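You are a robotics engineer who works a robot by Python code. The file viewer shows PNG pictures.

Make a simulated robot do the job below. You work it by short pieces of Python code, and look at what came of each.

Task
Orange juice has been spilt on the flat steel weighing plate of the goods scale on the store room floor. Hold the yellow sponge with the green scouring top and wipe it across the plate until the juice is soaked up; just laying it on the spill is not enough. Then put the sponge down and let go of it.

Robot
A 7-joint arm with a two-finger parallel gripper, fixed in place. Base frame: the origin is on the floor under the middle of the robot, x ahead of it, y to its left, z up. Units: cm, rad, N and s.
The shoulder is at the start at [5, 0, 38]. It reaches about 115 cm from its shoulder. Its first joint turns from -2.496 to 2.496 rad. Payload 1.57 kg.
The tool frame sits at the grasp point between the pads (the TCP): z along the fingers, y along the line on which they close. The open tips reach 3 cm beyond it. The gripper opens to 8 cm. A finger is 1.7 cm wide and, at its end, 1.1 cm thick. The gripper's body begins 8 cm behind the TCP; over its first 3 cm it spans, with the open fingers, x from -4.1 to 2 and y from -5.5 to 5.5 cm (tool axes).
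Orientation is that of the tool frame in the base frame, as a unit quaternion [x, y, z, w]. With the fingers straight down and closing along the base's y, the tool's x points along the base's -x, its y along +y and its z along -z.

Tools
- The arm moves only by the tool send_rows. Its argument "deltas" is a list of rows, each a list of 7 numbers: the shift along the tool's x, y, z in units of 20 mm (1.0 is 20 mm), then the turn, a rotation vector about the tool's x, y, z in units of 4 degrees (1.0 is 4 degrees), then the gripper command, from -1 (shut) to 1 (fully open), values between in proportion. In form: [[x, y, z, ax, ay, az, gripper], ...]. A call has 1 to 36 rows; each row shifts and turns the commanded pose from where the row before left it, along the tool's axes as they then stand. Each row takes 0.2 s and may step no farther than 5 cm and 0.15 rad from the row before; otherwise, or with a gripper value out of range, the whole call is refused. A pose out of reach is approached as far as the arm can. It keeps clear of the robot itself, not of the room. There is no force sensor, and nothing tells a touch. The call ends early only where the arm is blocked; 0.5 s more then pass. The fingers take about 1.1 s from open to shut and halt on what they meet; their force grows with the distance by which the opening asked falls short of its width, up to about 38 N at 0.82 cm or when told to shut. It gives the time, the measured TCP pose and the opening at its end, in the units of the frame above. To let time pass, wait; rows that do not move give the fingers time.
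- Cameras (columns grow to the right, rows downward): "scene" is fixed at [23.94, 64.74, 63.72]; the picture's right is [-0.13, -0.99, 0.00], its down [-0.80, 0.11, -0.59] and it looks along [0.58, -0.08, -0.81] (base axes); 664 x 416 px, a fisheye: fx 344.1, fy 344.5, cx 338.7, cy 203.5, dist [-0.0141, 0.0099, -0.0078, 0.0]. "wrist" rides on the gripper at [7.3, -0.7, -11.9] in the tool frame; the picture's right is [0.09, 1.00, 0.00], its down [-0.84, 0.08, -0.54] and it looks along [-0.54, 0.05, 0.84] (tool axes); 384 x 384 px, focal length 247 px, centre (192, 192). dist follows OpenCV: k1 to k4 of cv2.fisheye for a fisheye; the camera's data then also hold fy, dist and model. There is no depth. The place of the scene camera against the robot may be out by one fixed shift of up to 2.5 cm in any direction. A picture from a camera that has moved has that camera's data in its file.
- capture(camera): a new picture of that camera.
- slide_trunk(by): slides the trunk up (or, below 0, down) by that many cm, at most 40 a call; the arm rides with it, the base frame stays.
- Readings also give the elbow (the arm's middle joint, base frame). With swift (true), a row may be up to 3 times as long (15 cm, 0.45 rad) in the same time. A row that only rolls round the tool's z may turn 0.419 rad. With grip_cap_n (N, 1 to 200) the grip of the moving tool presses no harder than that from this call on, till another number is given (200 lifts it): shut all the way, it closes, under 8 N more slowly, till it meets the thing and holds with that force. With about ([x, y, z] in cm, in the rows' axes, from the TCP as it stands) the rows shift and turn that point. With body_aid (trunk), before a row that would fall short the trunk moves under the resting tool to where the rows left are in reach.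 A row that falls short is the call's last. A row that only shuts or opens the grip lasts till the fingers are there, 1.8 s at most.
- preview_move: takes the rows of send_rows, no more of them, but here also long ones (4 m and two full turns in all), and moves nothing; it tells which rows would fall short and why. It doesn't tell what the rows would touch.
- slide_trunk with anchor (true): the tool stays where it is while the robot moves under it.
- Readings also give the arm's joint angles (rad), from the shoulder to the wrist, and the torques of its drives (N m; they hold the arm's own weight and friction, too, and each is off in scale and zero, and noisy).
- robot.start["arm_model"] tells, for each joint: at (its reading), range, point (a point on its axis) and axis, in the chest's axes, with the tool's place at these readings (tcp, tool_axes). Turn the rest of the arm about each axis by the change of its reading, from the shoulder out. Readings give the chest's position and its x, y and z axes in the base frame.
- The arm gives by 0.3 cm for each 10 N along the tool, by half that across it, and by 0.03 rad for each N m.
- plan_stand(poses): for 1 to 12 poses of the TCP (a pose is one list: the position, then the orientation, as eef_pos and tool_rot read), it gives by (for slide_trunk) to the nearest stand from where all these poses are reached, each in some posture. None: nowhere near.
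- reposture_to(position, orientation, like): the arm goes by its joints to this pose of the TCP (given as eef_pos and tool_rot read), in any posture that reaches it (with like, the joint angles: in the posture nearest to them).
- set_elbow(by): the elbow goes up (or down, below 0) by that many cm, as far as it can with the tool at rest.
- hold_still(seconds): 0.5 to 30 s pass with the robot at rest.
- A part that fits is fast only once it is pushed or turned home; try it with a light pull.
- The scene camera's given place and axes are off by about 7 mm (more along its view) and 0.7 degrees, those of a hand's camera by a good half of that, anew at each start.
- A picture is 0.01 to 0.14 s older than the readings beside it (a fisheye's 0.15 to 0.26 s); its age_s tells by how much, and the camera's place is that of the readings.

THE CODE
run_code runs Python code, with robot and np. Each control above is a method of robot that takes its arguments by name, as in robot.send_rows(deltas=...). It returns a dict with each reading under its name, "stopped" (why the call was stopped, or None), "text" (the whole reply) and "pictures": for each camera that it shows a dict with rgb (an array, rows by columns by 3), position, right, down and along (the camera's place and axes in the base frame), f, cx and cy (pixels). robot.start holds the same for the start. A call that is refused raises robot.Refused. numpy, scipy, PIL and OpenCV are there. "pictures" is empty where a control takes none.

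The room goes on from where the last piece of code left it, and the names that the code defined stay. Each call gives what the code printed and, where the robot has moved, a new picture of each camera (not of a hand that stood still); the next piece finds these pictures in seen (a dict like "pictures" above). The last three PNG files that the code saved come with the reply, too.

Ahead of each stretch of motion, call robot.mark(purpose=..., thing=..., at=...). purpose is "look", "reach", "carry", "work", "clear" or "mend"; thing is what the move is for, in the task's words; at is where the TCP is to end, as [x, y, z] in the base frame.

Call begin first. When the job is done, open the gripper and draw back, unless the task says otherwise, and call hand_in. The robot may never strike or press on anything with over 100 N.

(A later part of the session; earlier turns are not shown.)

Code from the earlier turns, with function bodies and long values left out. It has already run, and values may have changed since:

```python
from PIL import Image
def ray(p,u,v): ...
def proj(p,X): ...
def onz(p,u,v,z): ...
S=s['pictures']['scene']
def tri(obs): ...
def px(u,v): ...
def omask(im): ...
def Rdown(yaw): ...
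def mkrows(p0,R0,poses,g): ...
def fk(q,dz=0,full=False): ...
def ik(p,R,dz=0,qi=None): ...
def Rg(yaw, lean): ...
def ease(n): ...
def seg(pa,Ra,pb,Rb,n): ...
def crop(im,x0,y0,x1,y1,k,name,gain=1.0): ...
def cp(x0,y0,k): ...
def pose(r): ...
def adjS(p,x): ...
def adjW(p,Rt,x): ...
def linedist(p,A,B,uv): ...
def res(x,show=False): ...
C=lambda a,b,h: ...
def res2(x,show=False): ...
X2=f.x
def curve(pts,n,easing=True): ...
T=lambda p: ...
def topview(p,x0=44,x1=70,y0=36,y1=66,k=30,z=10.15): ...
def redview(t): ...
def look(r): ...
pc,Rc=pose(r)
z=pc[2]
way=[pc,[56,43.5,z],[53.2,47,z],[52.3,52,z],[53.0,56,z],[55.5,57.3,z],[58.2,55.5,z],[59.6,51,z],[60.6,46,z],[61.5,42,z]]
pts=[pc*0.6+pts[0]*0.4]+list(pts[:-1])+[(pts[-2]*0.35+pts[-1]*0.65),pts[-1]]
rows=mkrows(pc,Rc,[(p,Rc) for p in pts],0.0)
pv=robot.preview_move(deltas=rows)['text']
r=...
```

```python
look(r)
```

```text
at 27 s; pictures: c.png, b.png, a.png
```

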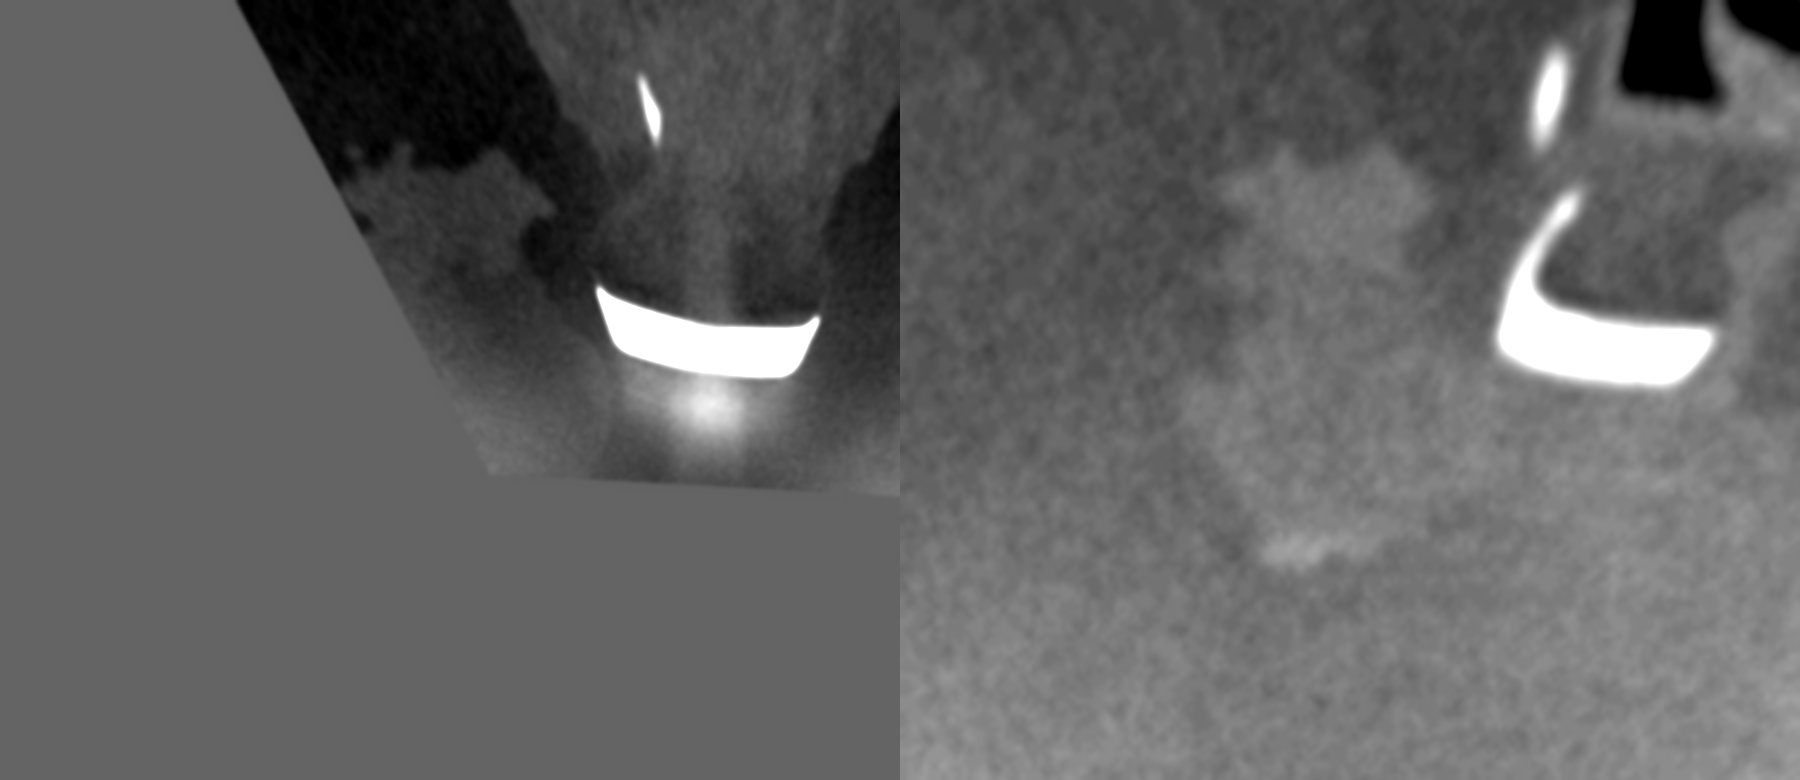

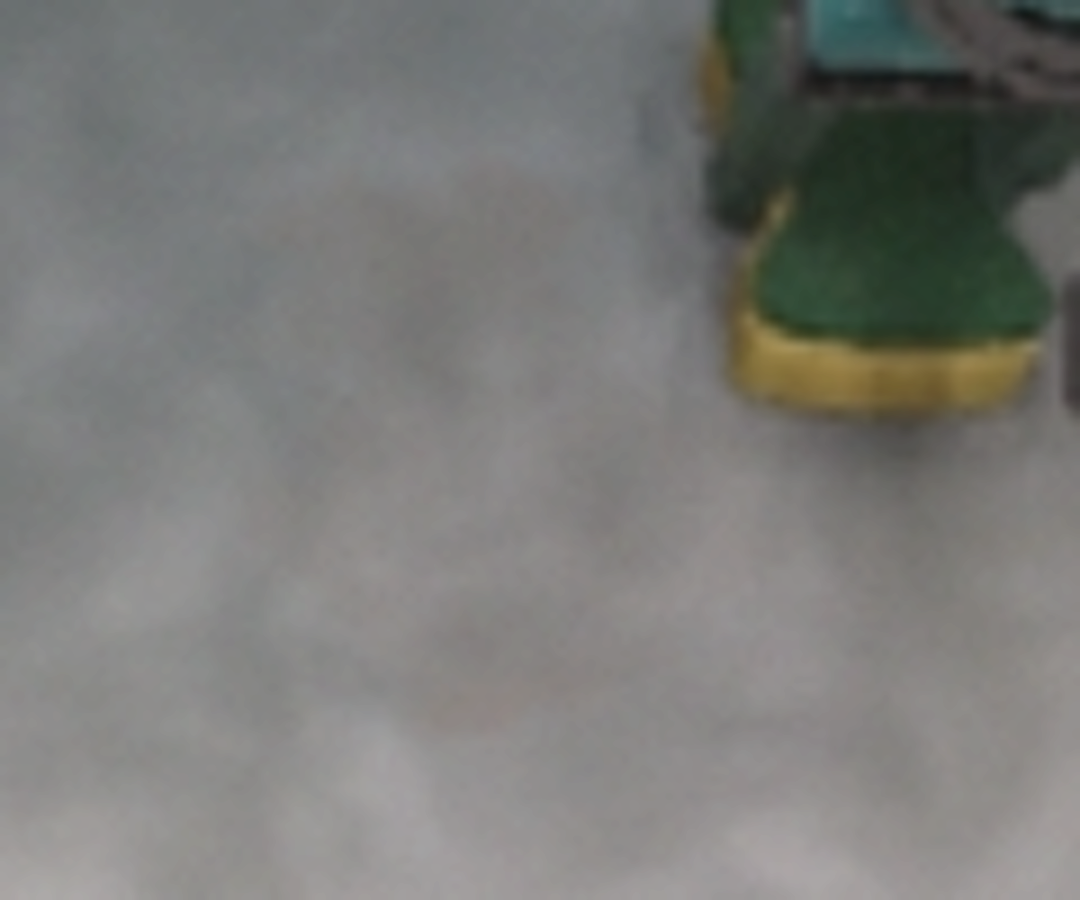

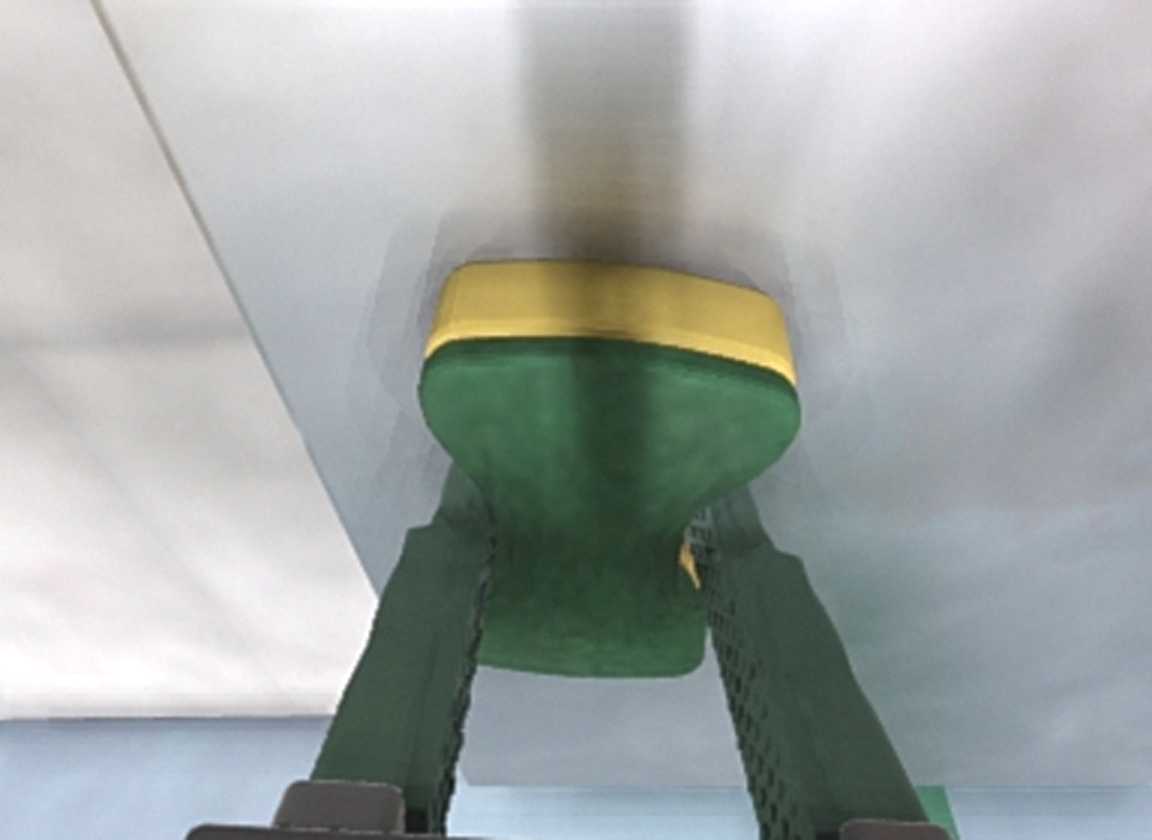

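```python
pc,Rc=pose(r)
E=np.array([71.9,40.7,14.0])
pts=curve([pc,pc+[0.8,-0.1,1.5],[66.7,41.4,16.4],E+[-0.7,0.1,1.4],E],10)
rows=mkrows(pc,Rc,[(p,Rc) for p in pts],0.0)
pv=robot.preview_move(deltas=rows)['text'];print(pv)
if pv.startswith('every'):
    robot.mark(purpose='carry',thing='yellow sponge, back to its place on the plate',at=[float(x) for x in E])
    r=robot.send_rows(deltas=rows); print(r['text']); r8=r
```

```text
every row is in reach
time: 29.7
eef_pos: [71.84, 40.48, 13.89]
tool_rot: [0.073, 0.982, -0.011, 0.172]
grip_width: 4.17
joint angles: [-0.485, 0.529, -0.103, 0.124, -0.346, 0.283, 1.042]
joint torques: [0.18, -17.01, 1.35, -1.01, -0.41, 0.37, -0.02]
elbow: [47.78, 30.1, 52.19]
joints allow a turn about the tool's z of: [2.269, -4.014]
trunk travel left (down, up): [-11.8, 9.2]
chest position: [0.08, 0.15, 48.36]
chest axes: [[1.0, 0.0, -0.0025], [-0.0001, 1.0, -0.0031], [0.0025, 0.0031, 1.0]]
at 30 s; pictures: scene, wrist
```

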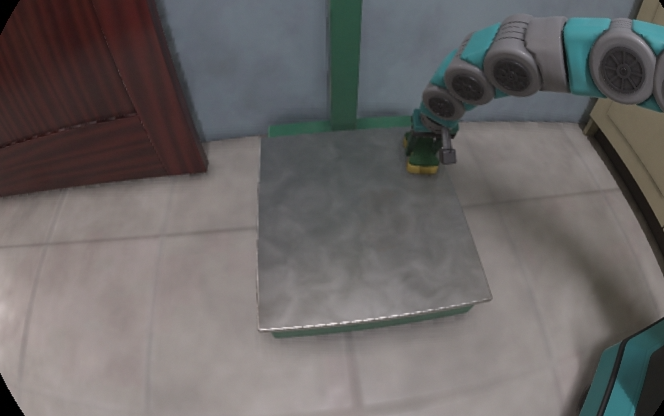

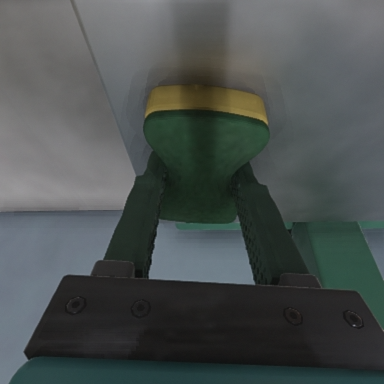

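```python
Sn=adjS(seen['scene'],X2[:6])
a=topview(Sn,36,86,32,78,18); b=topview(adjS(S,X2[:6]),36,86,32,78,18)
Image.fromarray(np.hstack([redview(b),redview(a)])).save('c.png')
crop(seen['scene']['rgb'],245,110,505,345,4,'b.png',1.3)
crop(seen['wrist']['rgb'],110,70,290,240,6,'a.png',1.9)
```

```text
at 30 s; pictures: c.png, b.png, a.png
```

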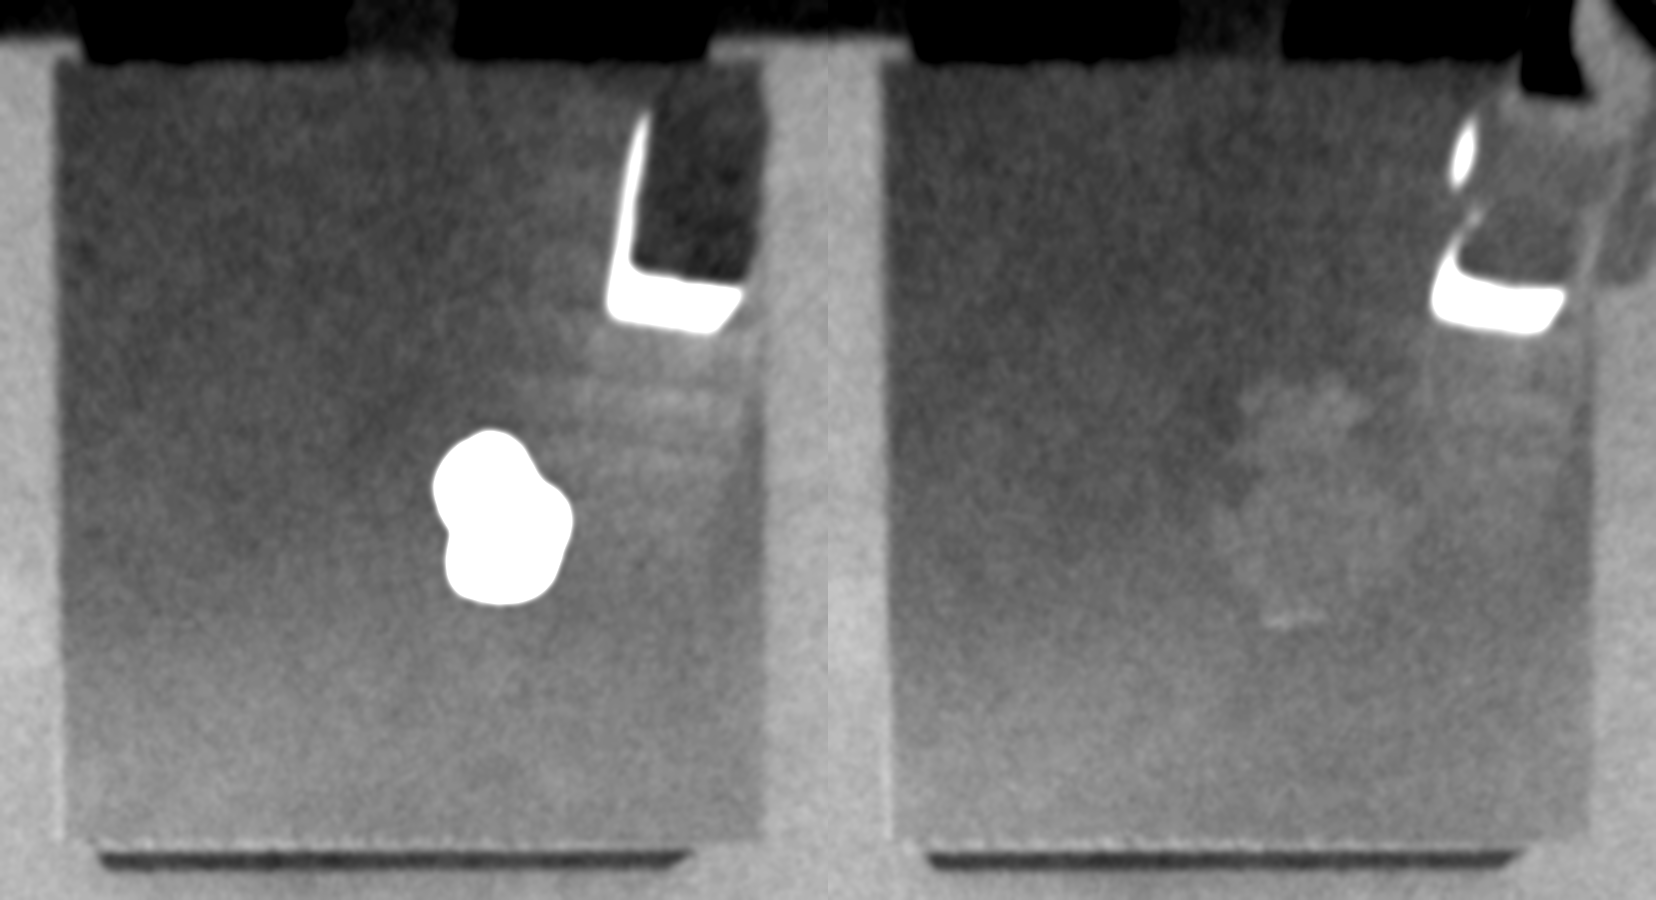

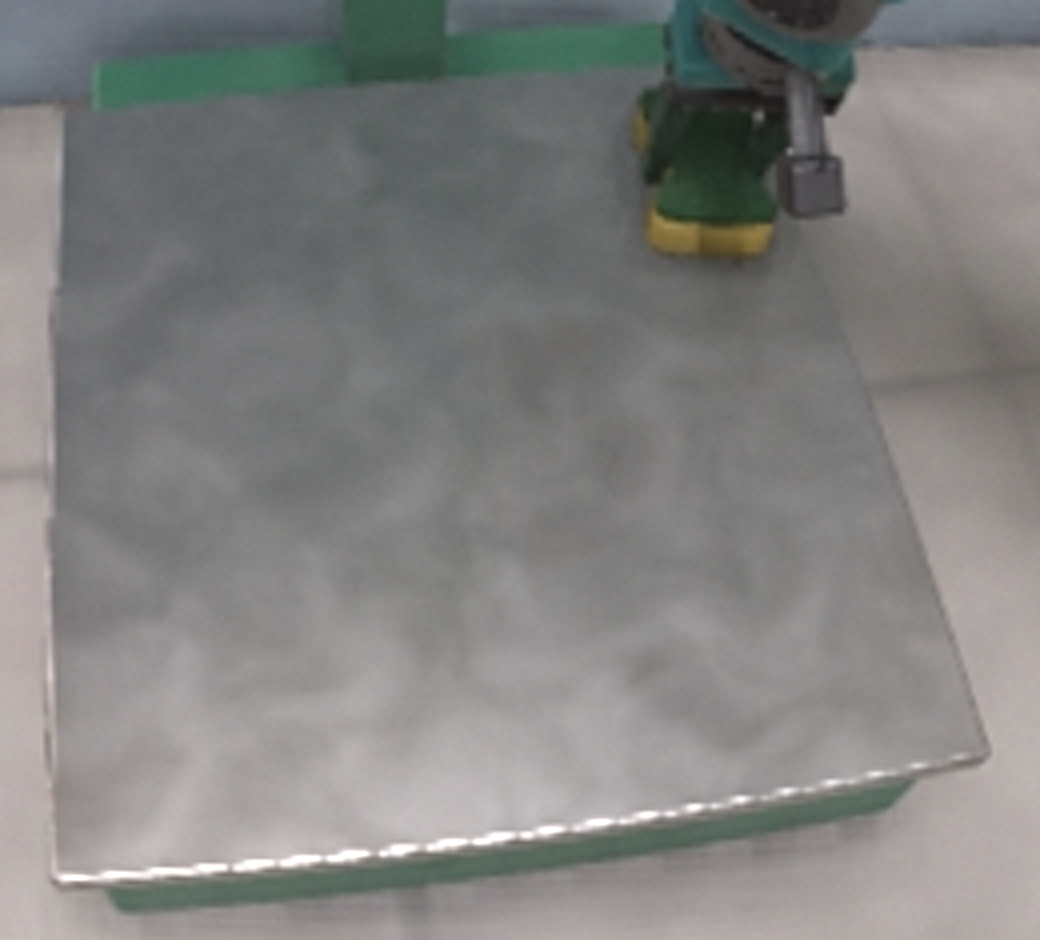

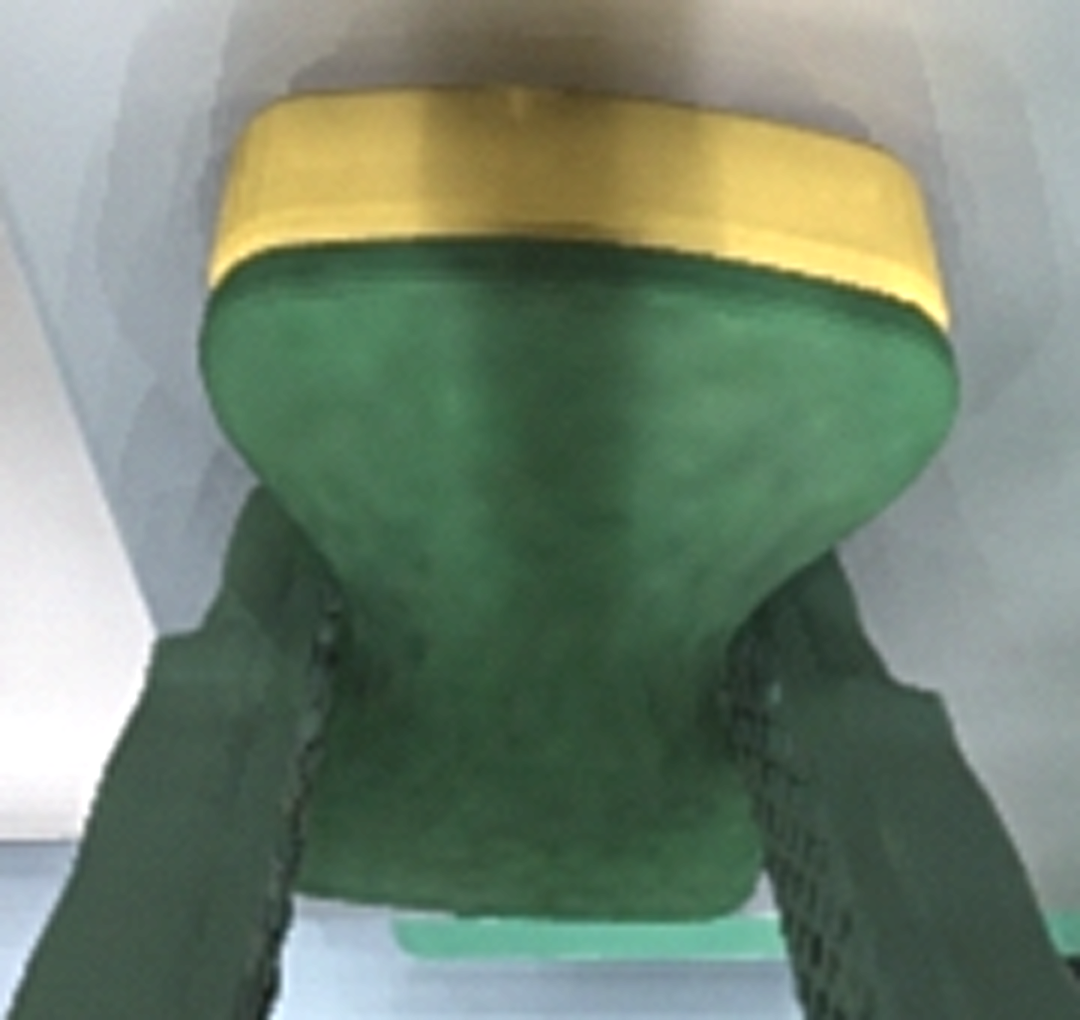

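```python
pc,Rc=pose(r)
U=pc-14*Rc.apply([0,0,1])
rows=[[0,0,0,0,0,0,1.0]]+mkrows(pc,Rc,seg(pc,Rc,U,Rc,8),1.0)
pv=robot.preview_move(deltas=rows)['text'];print(pv)
if pv.startswith('every'):
    robot.mark(purpose='clear',thing='yellow sponge',at=[float(x) for x in U])
    r=robot.send_rows(deltas=rows[:1]); print(r['grip_width'])
    if r['grip_width']>7.5:
        r=robot.send_rows(deltas=rows[1:])
    print(r['text'])
```

```text
every row is in reach
7.96
time: 32.9
eef_pos: [67.26, 41.18, 26.95]
tool_rot: [0.073, 0.982, -0.012, 0.172]
grip_width: 7.96
joint angles: [-0.518, 0.4, -0.127, 0.227, -0.244, 0.274, 1.065]
joint torques: [-0.38, -22.09, 1.94, -4.0, -0.24, -0.21, -0.1]
elbow: [43.31, 30.46, 65.88]
joints allow a turn about the tool's z of: [1.92, -4.014]
trunk travel left (down, up): [-11.0, 10.0]
chest position: [0.08, 0.16, 48.35]
chest axes: [[1.0, 0.0, -0.0024], [0.0, 1.0, -0.0032], [0.0024, 0.0032, 1.0]]
at 33 s; pictures: scene, wrist
```

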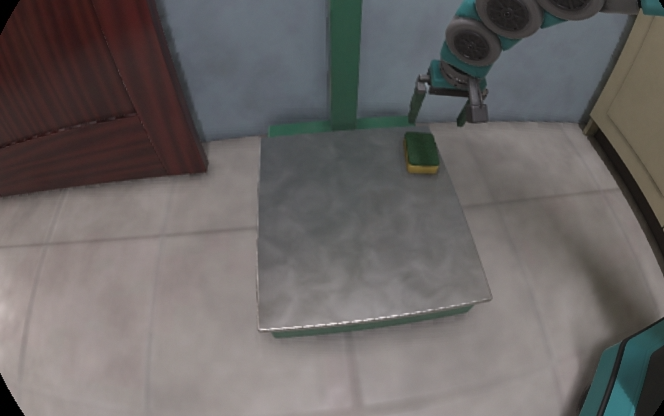

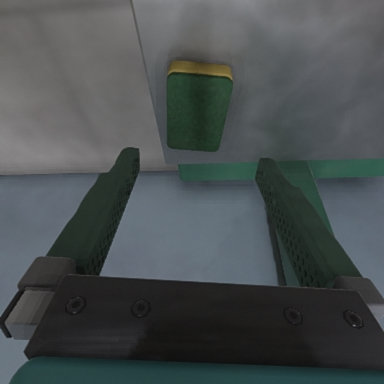

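Request:
hand_in()

```text
Handed in.
```

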